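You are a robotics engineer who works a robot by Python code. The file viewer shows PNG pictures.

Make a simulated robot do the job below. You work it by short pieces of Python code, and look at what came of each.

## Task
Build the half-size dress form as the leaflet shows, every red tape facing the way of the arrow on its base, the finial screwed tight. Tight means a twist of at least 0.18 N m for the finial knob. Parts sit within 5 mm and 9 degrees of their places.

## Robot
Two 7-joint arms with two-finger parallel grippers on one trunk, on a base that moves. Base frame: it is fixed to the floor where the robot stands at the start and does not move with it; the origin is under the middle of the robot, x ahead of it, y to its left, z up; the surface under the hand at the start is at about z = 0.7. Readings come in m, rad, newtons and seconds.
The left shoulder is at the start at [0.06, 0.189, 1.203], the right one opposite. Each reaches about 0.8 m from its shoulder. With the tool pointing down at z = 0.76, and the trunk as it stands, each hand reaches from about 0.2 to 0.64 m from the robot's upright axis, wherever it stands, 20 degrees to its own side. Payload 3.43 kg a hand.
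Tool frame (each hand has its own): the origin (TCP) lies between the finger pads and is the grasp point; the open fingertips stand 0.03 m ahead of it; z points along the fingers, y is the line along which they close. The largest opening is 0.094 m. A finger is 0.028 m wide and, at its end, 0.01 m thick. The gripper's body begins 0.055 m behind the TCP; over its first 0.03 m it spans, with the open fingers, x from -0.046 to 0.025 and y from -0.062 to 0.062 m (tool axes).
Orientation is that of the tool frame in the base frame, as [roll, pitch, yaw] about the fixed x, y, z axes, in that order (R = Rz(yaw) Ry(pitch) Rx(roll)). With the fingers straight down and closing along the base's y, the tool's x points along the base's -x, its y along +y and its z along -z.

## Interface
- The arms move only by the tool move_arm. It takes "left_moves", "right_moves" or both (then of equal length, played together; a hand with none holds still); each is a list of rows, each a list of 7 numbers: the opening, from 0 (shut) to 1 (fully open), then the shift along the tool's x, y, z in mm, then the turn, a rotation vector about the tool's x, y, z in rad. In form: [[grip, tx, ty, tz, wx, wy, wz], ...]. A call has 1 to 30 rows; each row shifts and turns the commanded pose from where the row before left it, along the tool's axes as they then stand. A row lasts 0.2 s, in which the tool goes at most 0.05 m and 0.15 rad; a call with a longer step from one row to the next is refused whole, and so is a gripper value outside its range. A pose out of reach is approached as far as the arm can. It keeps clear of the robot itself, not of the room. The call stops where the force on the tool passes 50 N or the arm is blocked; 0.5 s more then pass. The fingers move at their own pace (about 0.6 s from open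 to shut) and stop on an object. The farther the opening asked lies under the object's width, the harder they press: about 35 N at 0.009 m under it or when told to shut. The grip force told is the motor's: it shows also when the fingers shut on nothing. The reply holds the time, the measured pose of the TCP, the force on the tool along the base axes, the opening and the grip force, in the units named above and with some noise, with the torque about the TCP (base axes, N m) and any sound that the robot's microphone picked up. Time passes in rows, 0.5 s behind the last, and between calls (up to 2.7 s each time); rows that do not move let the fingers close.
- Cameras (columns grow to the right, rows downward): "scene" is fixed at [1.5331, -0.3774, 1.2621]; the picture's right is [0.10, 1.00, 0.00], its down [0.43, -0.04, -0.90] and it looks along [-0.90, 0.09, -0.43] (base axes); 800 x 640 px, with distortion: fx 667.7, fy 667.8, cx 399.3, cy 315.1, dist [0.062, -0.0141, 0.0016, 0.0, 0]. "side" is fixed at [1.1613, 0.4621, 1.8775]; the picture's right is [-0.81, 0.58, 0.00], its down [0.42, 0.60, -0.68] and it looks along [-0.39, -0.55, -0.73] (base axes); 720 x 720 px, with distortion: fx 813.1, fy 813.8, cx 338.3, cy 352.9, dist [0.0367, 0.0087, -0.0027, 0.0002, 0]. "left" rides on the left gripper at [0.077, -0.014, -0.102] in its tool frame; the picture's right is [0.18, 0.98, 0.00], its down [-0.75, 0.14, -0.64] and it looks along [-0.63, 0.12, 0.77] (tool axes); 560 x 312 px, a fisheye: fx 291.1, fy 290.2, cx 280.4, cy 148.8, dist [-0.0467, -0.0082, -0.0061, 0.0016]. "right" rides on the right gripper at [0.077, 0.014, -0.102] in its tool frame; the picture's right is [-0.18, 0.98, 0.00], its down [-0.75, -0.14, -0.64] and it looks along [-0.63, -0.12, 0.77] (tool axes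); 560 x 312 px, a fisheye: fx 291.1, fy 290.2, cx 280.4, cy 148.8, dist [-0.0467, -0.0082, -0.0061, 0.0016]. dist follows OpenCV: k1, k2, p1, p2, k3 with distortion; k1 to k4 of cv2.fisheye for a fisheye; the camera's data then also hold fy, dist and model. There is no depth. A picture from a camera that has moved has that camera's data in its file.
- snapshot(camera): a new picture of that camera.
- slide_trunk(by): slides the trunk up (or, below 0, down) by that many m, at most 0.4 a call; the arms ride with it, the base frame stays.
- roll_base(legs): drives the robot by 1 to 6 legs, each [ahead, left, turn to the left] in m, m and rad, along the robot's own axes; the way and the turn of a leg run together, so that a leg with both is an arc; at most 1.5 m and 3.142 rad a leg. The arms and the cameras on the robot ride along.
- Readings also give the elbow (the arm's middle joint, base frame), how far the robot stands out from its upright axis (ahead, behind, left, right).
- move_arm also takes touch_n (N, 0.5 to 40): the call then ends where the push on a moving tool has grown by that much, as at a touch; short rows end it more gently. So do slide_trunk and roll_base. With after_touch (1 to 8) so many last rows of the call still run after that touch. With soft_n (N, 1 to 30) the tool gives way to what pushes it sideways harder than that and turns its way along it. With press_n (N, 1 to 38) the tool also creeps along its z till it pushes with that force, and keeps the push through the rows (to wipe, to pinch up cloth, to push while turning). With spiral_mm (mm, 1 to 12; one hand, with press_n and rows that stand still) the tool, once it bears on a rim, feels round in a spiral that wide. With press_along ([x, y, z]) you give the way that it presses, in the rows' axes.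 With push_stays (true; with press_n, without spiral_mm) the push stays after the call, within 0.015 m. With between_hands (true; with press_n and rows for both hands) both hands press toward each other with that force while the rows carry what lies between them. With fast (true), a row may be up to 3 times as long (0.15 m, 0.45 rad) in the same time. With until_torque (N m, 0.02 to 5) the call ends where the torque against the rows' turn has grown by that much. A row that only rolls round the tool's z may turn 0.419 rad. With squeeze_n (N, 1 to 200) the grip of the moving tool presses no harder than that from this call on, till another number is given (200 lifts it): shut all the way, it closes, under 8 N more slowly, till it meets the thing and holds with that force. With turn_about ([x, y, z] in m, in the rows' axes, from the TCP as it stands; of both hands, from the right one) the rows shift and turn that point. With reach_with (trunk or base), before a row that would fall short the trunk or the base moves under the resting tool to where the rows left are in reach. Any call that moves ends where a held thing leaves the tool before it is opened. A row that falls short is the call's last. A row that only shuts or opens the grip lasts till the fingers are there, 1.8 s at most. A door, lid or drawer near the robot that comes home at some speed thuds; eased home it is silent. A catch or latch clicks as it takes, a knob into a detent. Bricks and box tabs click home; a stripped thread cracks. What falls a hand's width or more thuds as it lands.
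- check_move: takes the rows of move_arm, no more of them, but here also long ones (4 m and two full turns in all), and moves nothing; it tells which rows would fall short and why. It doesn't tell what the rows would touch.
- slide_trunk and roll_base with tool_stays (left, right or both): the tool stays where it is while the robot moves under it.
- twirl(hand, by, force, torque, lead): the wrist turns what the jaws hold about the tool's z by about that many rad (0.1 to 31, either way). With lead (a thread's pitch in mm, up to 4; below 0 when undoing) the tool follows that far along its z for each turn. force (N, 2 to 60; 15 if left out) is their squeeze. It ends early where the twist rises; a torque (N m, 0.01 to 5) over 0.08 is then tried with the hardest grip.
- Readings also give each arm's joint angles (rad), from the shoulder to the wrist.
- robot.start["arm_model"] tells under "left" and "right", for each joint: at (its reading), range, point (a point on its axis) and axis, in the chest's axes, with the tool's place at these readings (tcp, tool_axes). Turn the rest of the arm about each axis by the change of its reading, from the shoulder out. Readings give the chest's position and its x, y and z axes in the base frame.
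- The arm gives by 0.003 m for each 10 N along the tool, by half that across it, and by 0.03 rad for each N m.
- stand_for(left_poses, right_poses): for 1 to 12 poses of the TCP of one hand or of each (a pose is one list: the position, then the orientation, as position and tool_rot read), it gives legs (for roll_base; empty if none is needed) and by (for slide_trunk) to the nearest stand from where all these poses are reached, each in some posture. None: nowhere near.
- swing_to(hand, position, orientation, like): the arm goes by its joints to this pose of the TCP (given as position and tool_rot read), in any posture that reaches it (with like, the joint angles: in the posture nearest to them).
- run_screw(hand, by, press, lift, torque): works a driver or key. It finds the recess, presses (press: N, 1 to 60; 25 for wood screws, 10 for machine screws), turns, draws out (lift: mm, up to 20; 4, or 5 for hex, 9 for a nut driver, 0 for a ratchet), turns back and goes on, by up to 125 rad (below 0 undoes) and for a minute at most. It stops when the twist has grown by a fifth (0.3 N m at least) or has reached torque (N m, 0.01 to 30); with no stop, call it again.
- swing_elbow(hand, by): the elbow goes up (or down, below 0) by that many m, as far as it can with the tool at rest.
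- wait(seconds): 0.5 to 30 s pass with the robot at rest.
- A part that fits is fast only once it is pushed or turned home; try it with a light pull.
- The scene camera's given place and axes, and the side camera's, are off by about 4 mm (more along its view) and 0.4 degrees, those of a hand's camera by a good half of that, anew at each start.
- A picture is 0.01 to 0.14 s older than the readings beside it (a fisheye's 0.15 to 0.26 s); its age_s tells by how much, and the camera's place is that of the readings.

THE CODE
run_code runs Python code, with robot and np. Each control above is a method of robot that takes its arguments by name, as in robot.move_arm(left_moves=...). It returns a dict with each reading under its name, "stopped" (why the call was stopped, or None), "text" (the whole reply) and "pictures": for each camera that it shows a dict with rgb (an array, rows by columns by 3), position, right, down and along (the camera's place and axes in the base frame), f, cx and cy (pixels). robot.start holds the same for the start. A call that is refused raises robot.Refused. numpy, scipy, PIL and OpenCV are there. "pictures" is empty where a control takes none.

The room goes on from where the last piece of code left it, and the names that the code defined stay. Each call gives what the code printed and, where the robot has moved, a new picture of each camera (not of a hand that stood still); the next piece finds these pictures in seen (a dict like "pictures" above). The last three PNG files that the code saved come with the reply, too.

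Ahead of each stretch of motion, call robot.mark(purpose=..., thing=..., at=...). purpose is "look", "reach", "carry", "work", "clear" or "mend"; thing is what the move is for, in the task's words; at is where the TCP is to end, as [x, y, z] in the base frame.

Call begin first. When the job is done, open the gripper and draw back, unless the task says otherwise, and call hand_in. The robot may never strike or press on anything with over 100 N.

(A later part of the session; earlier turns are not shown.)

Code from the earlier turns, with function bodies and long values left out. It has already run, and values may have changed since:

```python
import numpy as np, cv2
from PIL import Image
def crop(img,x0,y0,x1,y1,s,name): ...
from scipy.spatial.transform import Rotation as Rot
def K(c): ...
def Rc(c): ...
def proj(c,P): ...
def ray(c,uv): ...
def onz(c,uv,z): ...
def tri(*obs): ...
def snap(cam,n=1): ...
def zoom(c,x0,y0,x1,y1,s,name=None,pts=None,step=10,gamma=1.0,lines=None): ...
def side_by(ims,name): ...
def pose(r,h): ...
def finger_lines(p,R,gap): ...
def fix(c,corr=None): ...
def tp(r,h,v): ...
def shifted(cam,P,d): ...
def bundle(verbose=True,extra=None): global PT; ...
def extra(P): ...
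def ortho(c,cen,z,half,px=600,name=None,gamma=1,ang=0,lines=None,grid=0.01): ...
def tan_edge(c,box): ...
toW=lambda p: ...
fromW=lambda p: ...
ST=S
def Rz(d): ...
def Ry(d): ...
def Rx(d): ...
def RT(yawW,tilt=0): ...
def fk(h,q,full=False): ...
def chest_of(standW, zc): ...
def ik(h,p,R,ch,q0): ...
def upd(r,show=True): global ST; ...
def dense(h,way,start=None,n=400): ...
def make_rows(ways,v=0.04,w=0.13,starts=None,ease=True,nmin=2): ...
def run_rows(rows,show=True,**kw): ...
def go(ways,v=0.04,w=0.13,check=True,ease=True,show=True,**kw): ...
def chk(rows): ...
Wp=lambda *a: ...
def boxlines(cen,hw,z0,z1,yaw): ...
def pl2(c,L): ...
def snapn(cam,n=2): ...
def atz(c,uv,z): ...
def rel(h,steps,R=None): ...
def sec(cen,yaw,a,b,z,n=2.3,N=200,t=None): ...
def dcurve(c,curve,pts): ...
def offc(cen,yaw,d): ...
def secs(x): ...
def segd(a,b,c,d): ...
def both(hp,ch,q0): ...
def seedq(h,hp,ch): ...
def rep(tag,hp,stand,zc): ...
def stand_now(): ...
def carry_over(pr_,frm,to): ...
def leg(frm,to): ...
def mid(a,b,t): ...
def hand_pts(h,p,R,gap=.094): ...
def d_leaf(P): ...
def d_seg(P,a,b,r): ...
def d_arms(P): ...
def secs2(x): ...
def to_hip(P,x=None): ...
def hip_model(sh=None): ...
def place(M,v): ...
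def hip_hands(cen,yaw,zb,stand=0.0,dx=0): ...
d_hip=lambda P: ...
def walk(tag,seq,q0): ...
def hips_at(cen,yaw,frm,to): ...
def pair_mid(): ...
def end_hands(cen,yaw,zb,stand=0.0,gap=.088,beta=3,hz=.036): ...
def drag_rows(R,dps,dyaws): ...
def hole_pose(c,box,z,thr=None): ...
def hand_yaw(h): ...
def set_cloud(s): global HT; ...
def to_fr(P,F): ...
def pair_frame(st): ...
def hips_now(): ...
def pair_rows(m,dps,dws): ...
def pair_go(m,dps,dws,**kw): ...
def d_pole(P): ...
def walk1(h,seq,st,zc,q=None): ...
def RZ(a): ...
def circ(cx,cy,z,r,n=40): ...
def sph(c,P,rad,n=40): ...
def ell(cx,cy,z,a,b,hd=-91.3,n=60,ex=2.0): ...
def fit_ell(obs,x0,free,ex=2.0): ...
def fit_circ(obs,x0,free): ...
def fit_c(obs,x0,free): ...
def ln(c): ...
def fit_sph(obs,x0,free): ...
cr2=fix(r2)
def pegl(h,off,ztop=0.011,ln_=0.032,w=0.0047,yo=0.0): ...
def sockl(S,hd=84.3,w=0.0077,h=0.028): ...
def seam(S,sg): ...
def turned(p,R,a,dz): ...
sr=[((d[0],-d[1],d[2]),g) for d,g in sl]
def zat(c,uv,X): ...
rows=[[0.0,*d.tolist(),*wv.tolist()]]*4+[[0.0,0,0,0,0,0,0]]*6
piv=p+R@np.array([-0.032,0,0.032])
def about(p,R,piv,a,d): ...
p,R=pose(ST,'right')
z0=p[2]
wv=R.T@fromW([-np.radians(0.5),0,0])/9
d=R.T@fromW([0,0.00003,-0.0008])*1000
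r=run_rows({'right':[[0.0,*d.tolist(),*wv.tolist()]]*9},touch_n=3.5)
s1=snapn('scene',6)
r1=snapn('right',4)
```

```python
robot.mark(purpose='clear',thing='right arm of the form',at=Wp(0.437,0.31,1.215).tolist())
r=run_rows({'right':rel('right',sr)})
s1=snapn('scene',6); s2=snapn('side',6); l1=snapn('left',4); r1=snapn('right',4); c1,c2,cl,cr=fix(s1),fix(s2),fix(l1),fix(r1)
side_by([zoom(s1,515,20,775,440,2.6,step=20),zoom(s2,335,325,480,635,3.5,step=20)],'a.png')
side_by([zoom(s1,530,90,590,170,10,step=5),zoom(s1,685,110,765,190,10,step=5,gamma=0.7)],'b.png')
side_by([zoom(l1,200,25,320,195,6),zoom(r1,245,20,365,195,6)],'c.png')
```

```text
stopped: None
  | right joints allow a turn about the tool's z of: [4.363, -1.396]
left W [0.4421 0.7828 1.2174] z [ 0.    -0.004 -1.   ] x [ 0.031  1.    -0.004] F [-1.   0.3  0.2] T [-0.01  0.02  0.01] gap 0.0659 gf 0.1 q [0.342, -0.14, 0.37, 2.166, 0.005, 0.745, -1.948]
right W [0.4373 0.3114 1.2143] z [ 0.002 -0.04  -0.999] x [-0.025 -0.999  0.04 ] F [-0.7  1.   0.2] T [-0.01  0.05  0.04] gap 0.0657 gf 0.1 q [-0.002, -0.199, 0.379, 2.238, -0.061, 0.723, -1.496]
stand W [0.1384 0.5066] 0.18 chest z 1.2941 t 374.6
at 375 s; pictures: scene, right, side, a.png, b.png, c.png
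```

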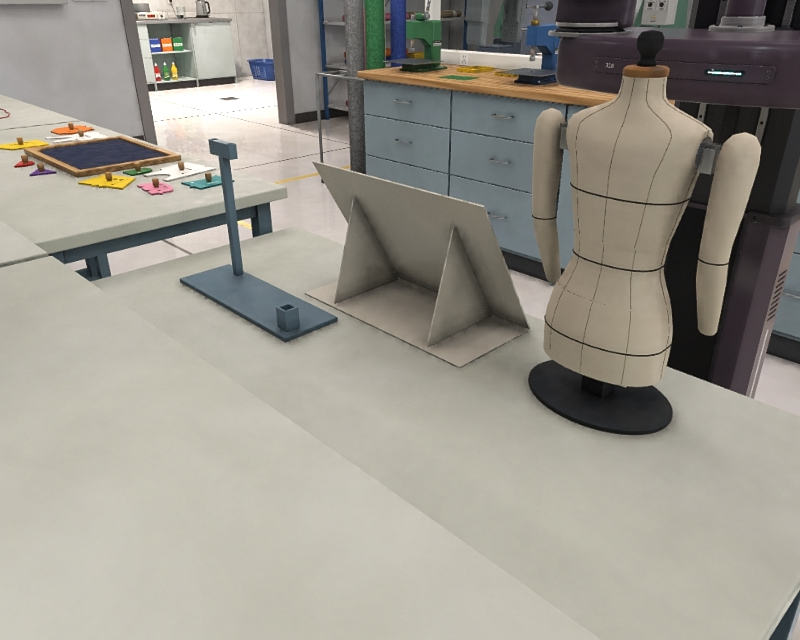

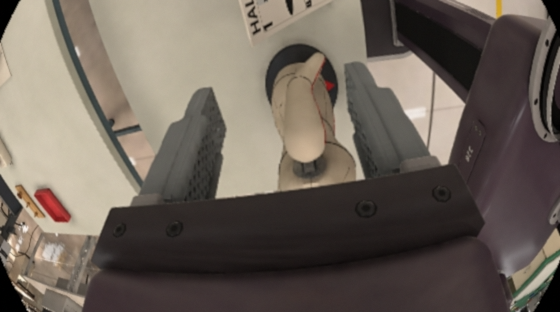

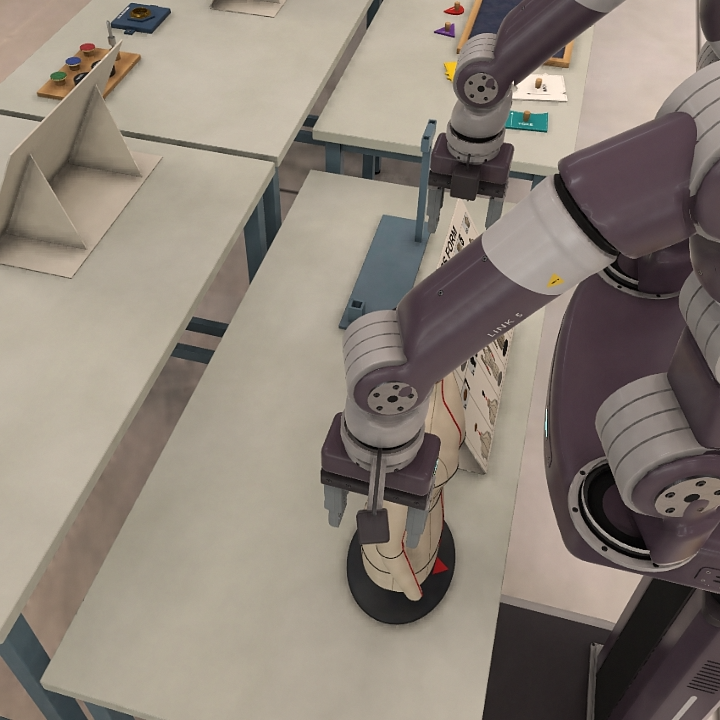

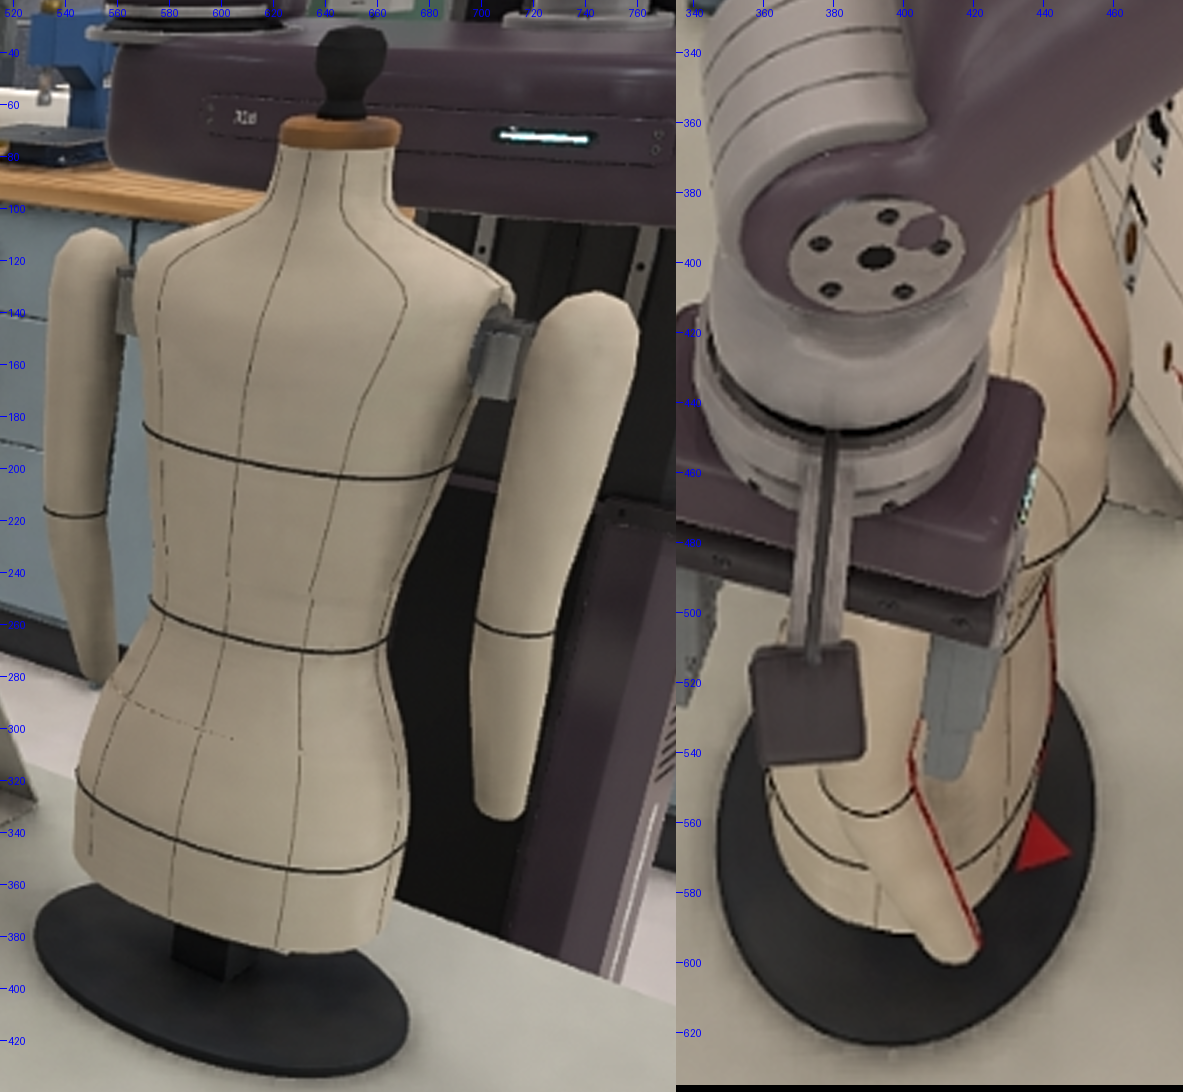

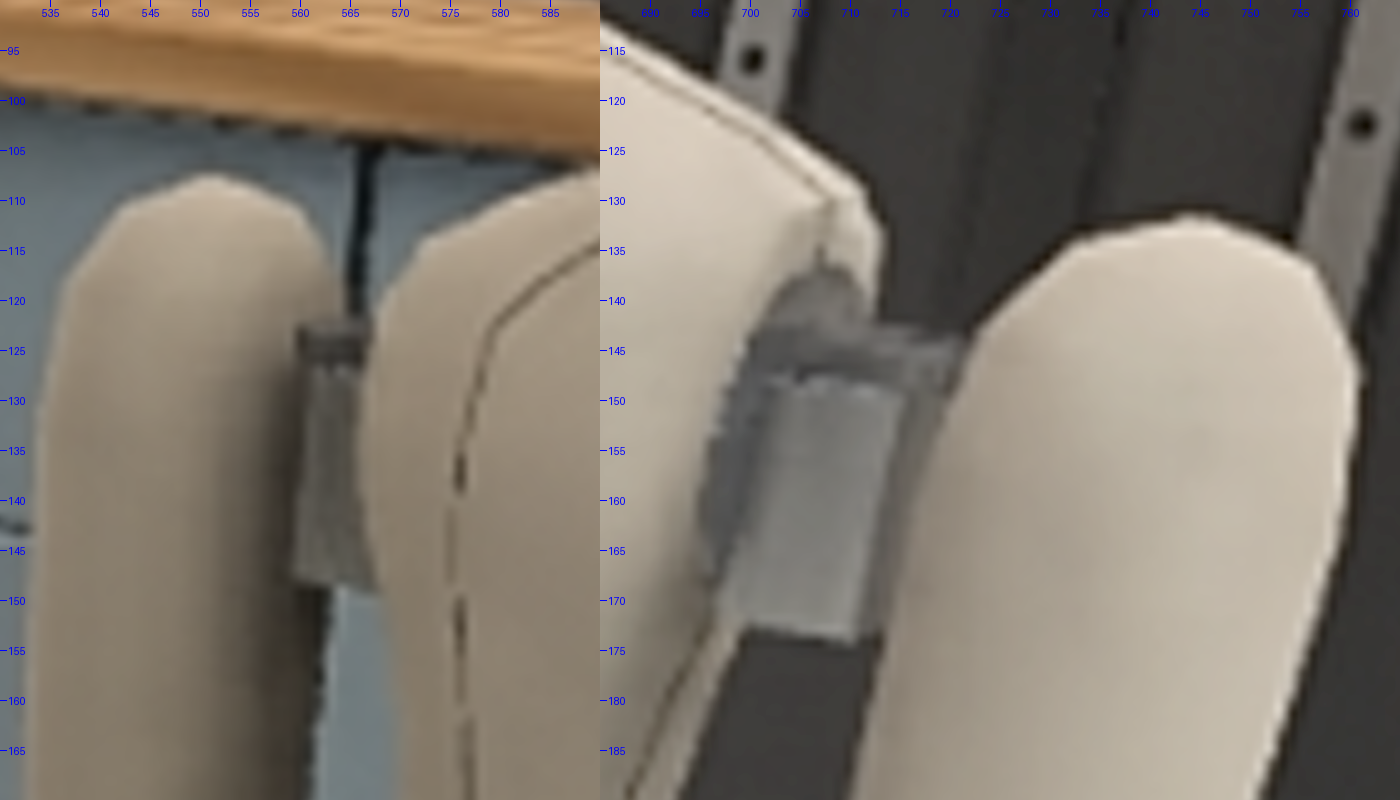

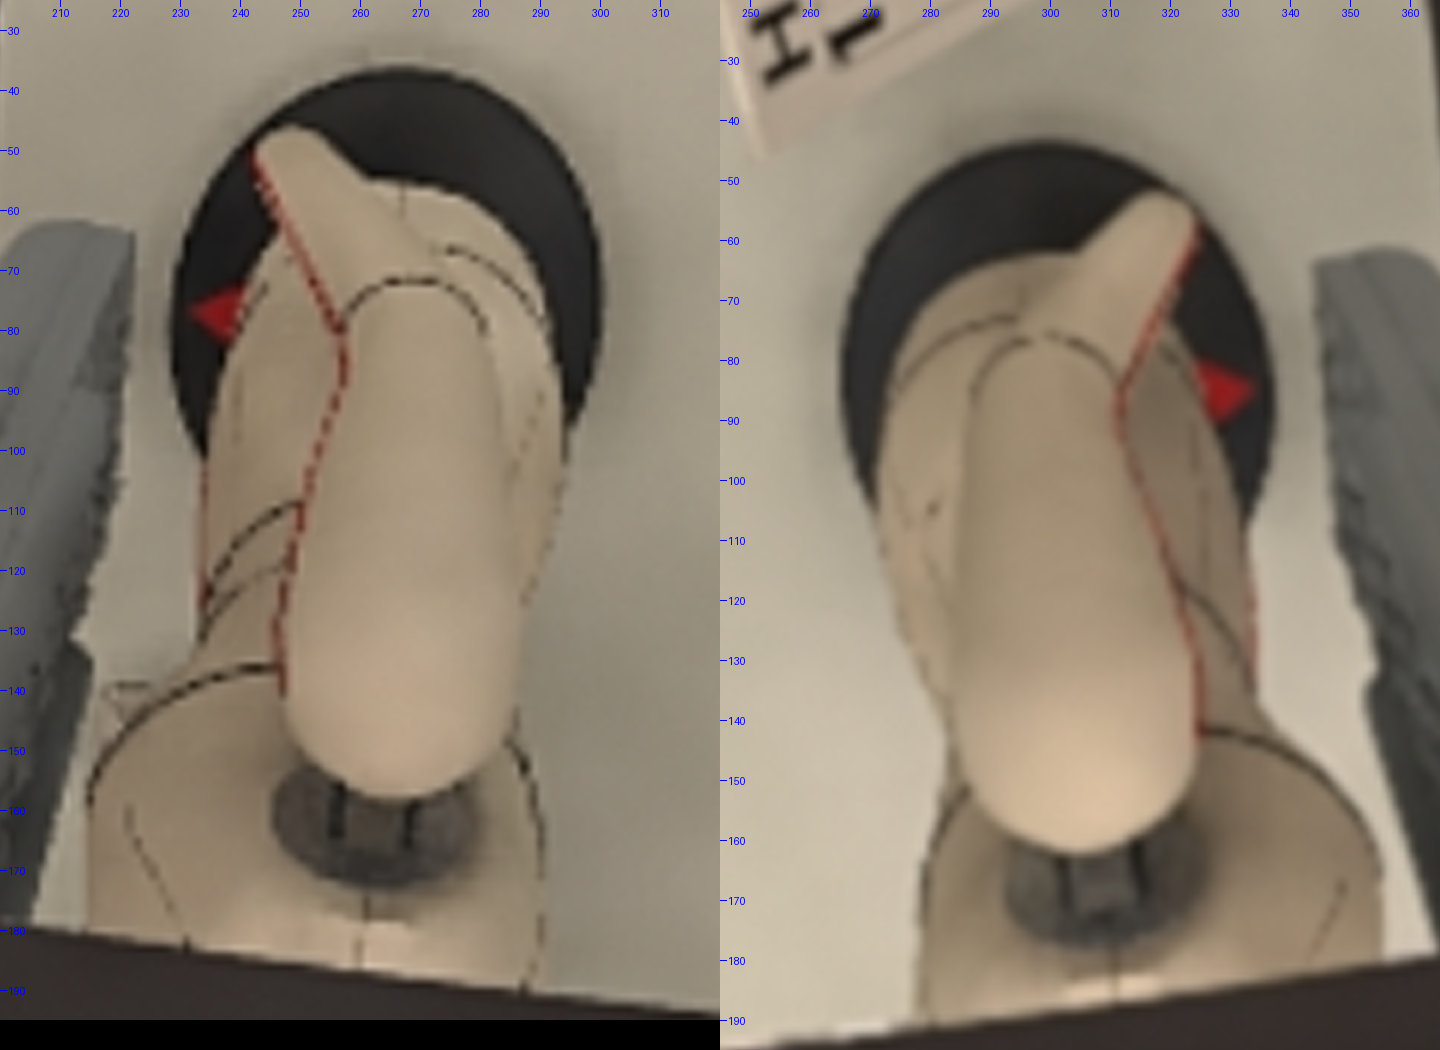

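```python
Lo=[(c1,[(722.7,142.7),(732,134.4),(744.5,131.5),(756,136.3),(761,147)])]
Ro=[(c1,[(534.3,126),(536.5,118),(542.5,110.2),(551.2,107.4),(559.8,110.5),(564,118)])]
print(fit_sph(Lo,[0.4445,0.674,1.09,0.02],[1,2])[0],fit_sph(Ro,[0.4385,0.417,1.09,0.02],[1,2])[0])
a=robot.start['pictures']['scene']['rgb']; b=s1['rgb']
Image.fromarray(((a.astype(float)+b)/2).astype(np.uint8)).resize((1400,1120),Image.BICUBIC).save('a.png')
a=robot.start['pictures']['side']['rgb']; b=s2['rgb']
Image.fromarray(((a.astype(float)+b)/2).astype(np.uint8)).resize((1080,1080),Image.BICUBIC).save('b.png')
```

```text
[0.4445 0.6722 1.0887 0.02  ] [0.4385 0.4161 1.0882 0.02  ]
at 375 s; pictures: a.png, b.png
```

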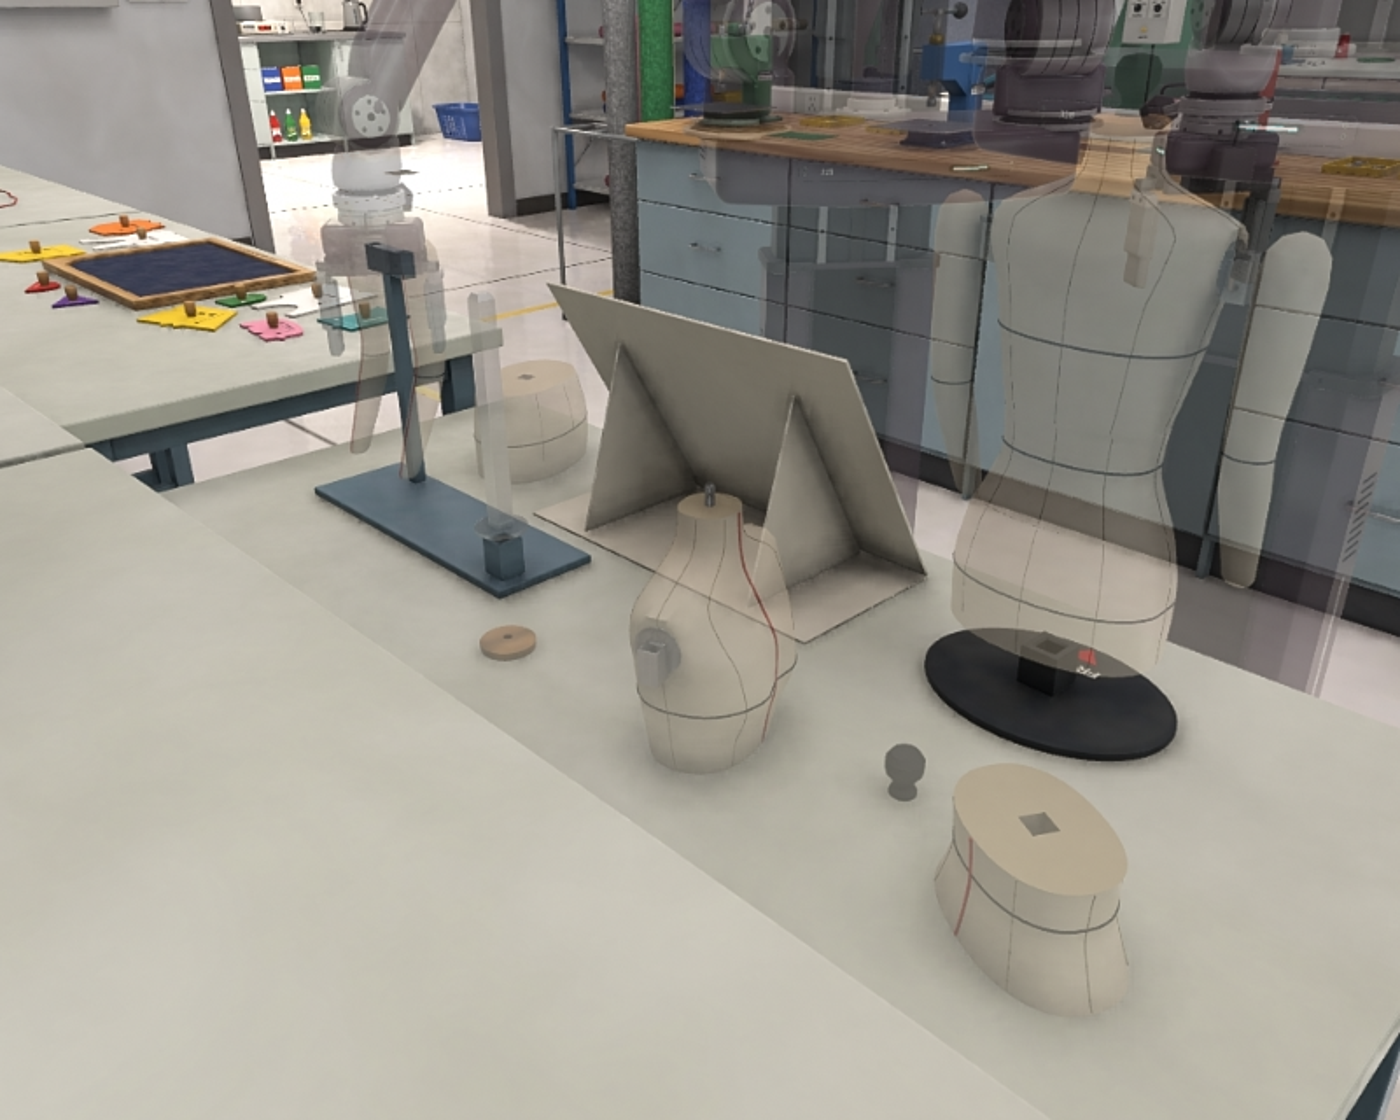

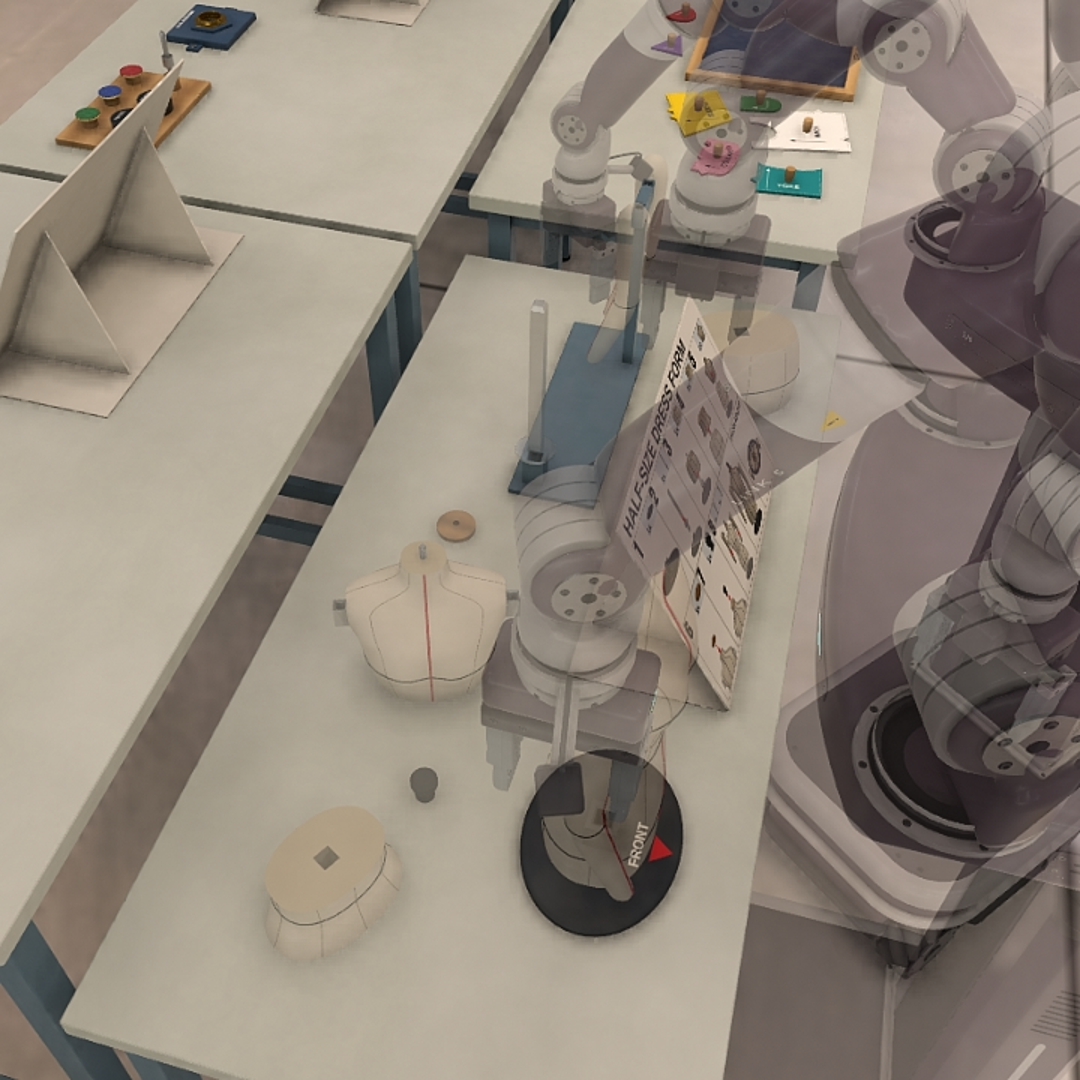

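Request:
hand_in()

```text
Handed in.
```

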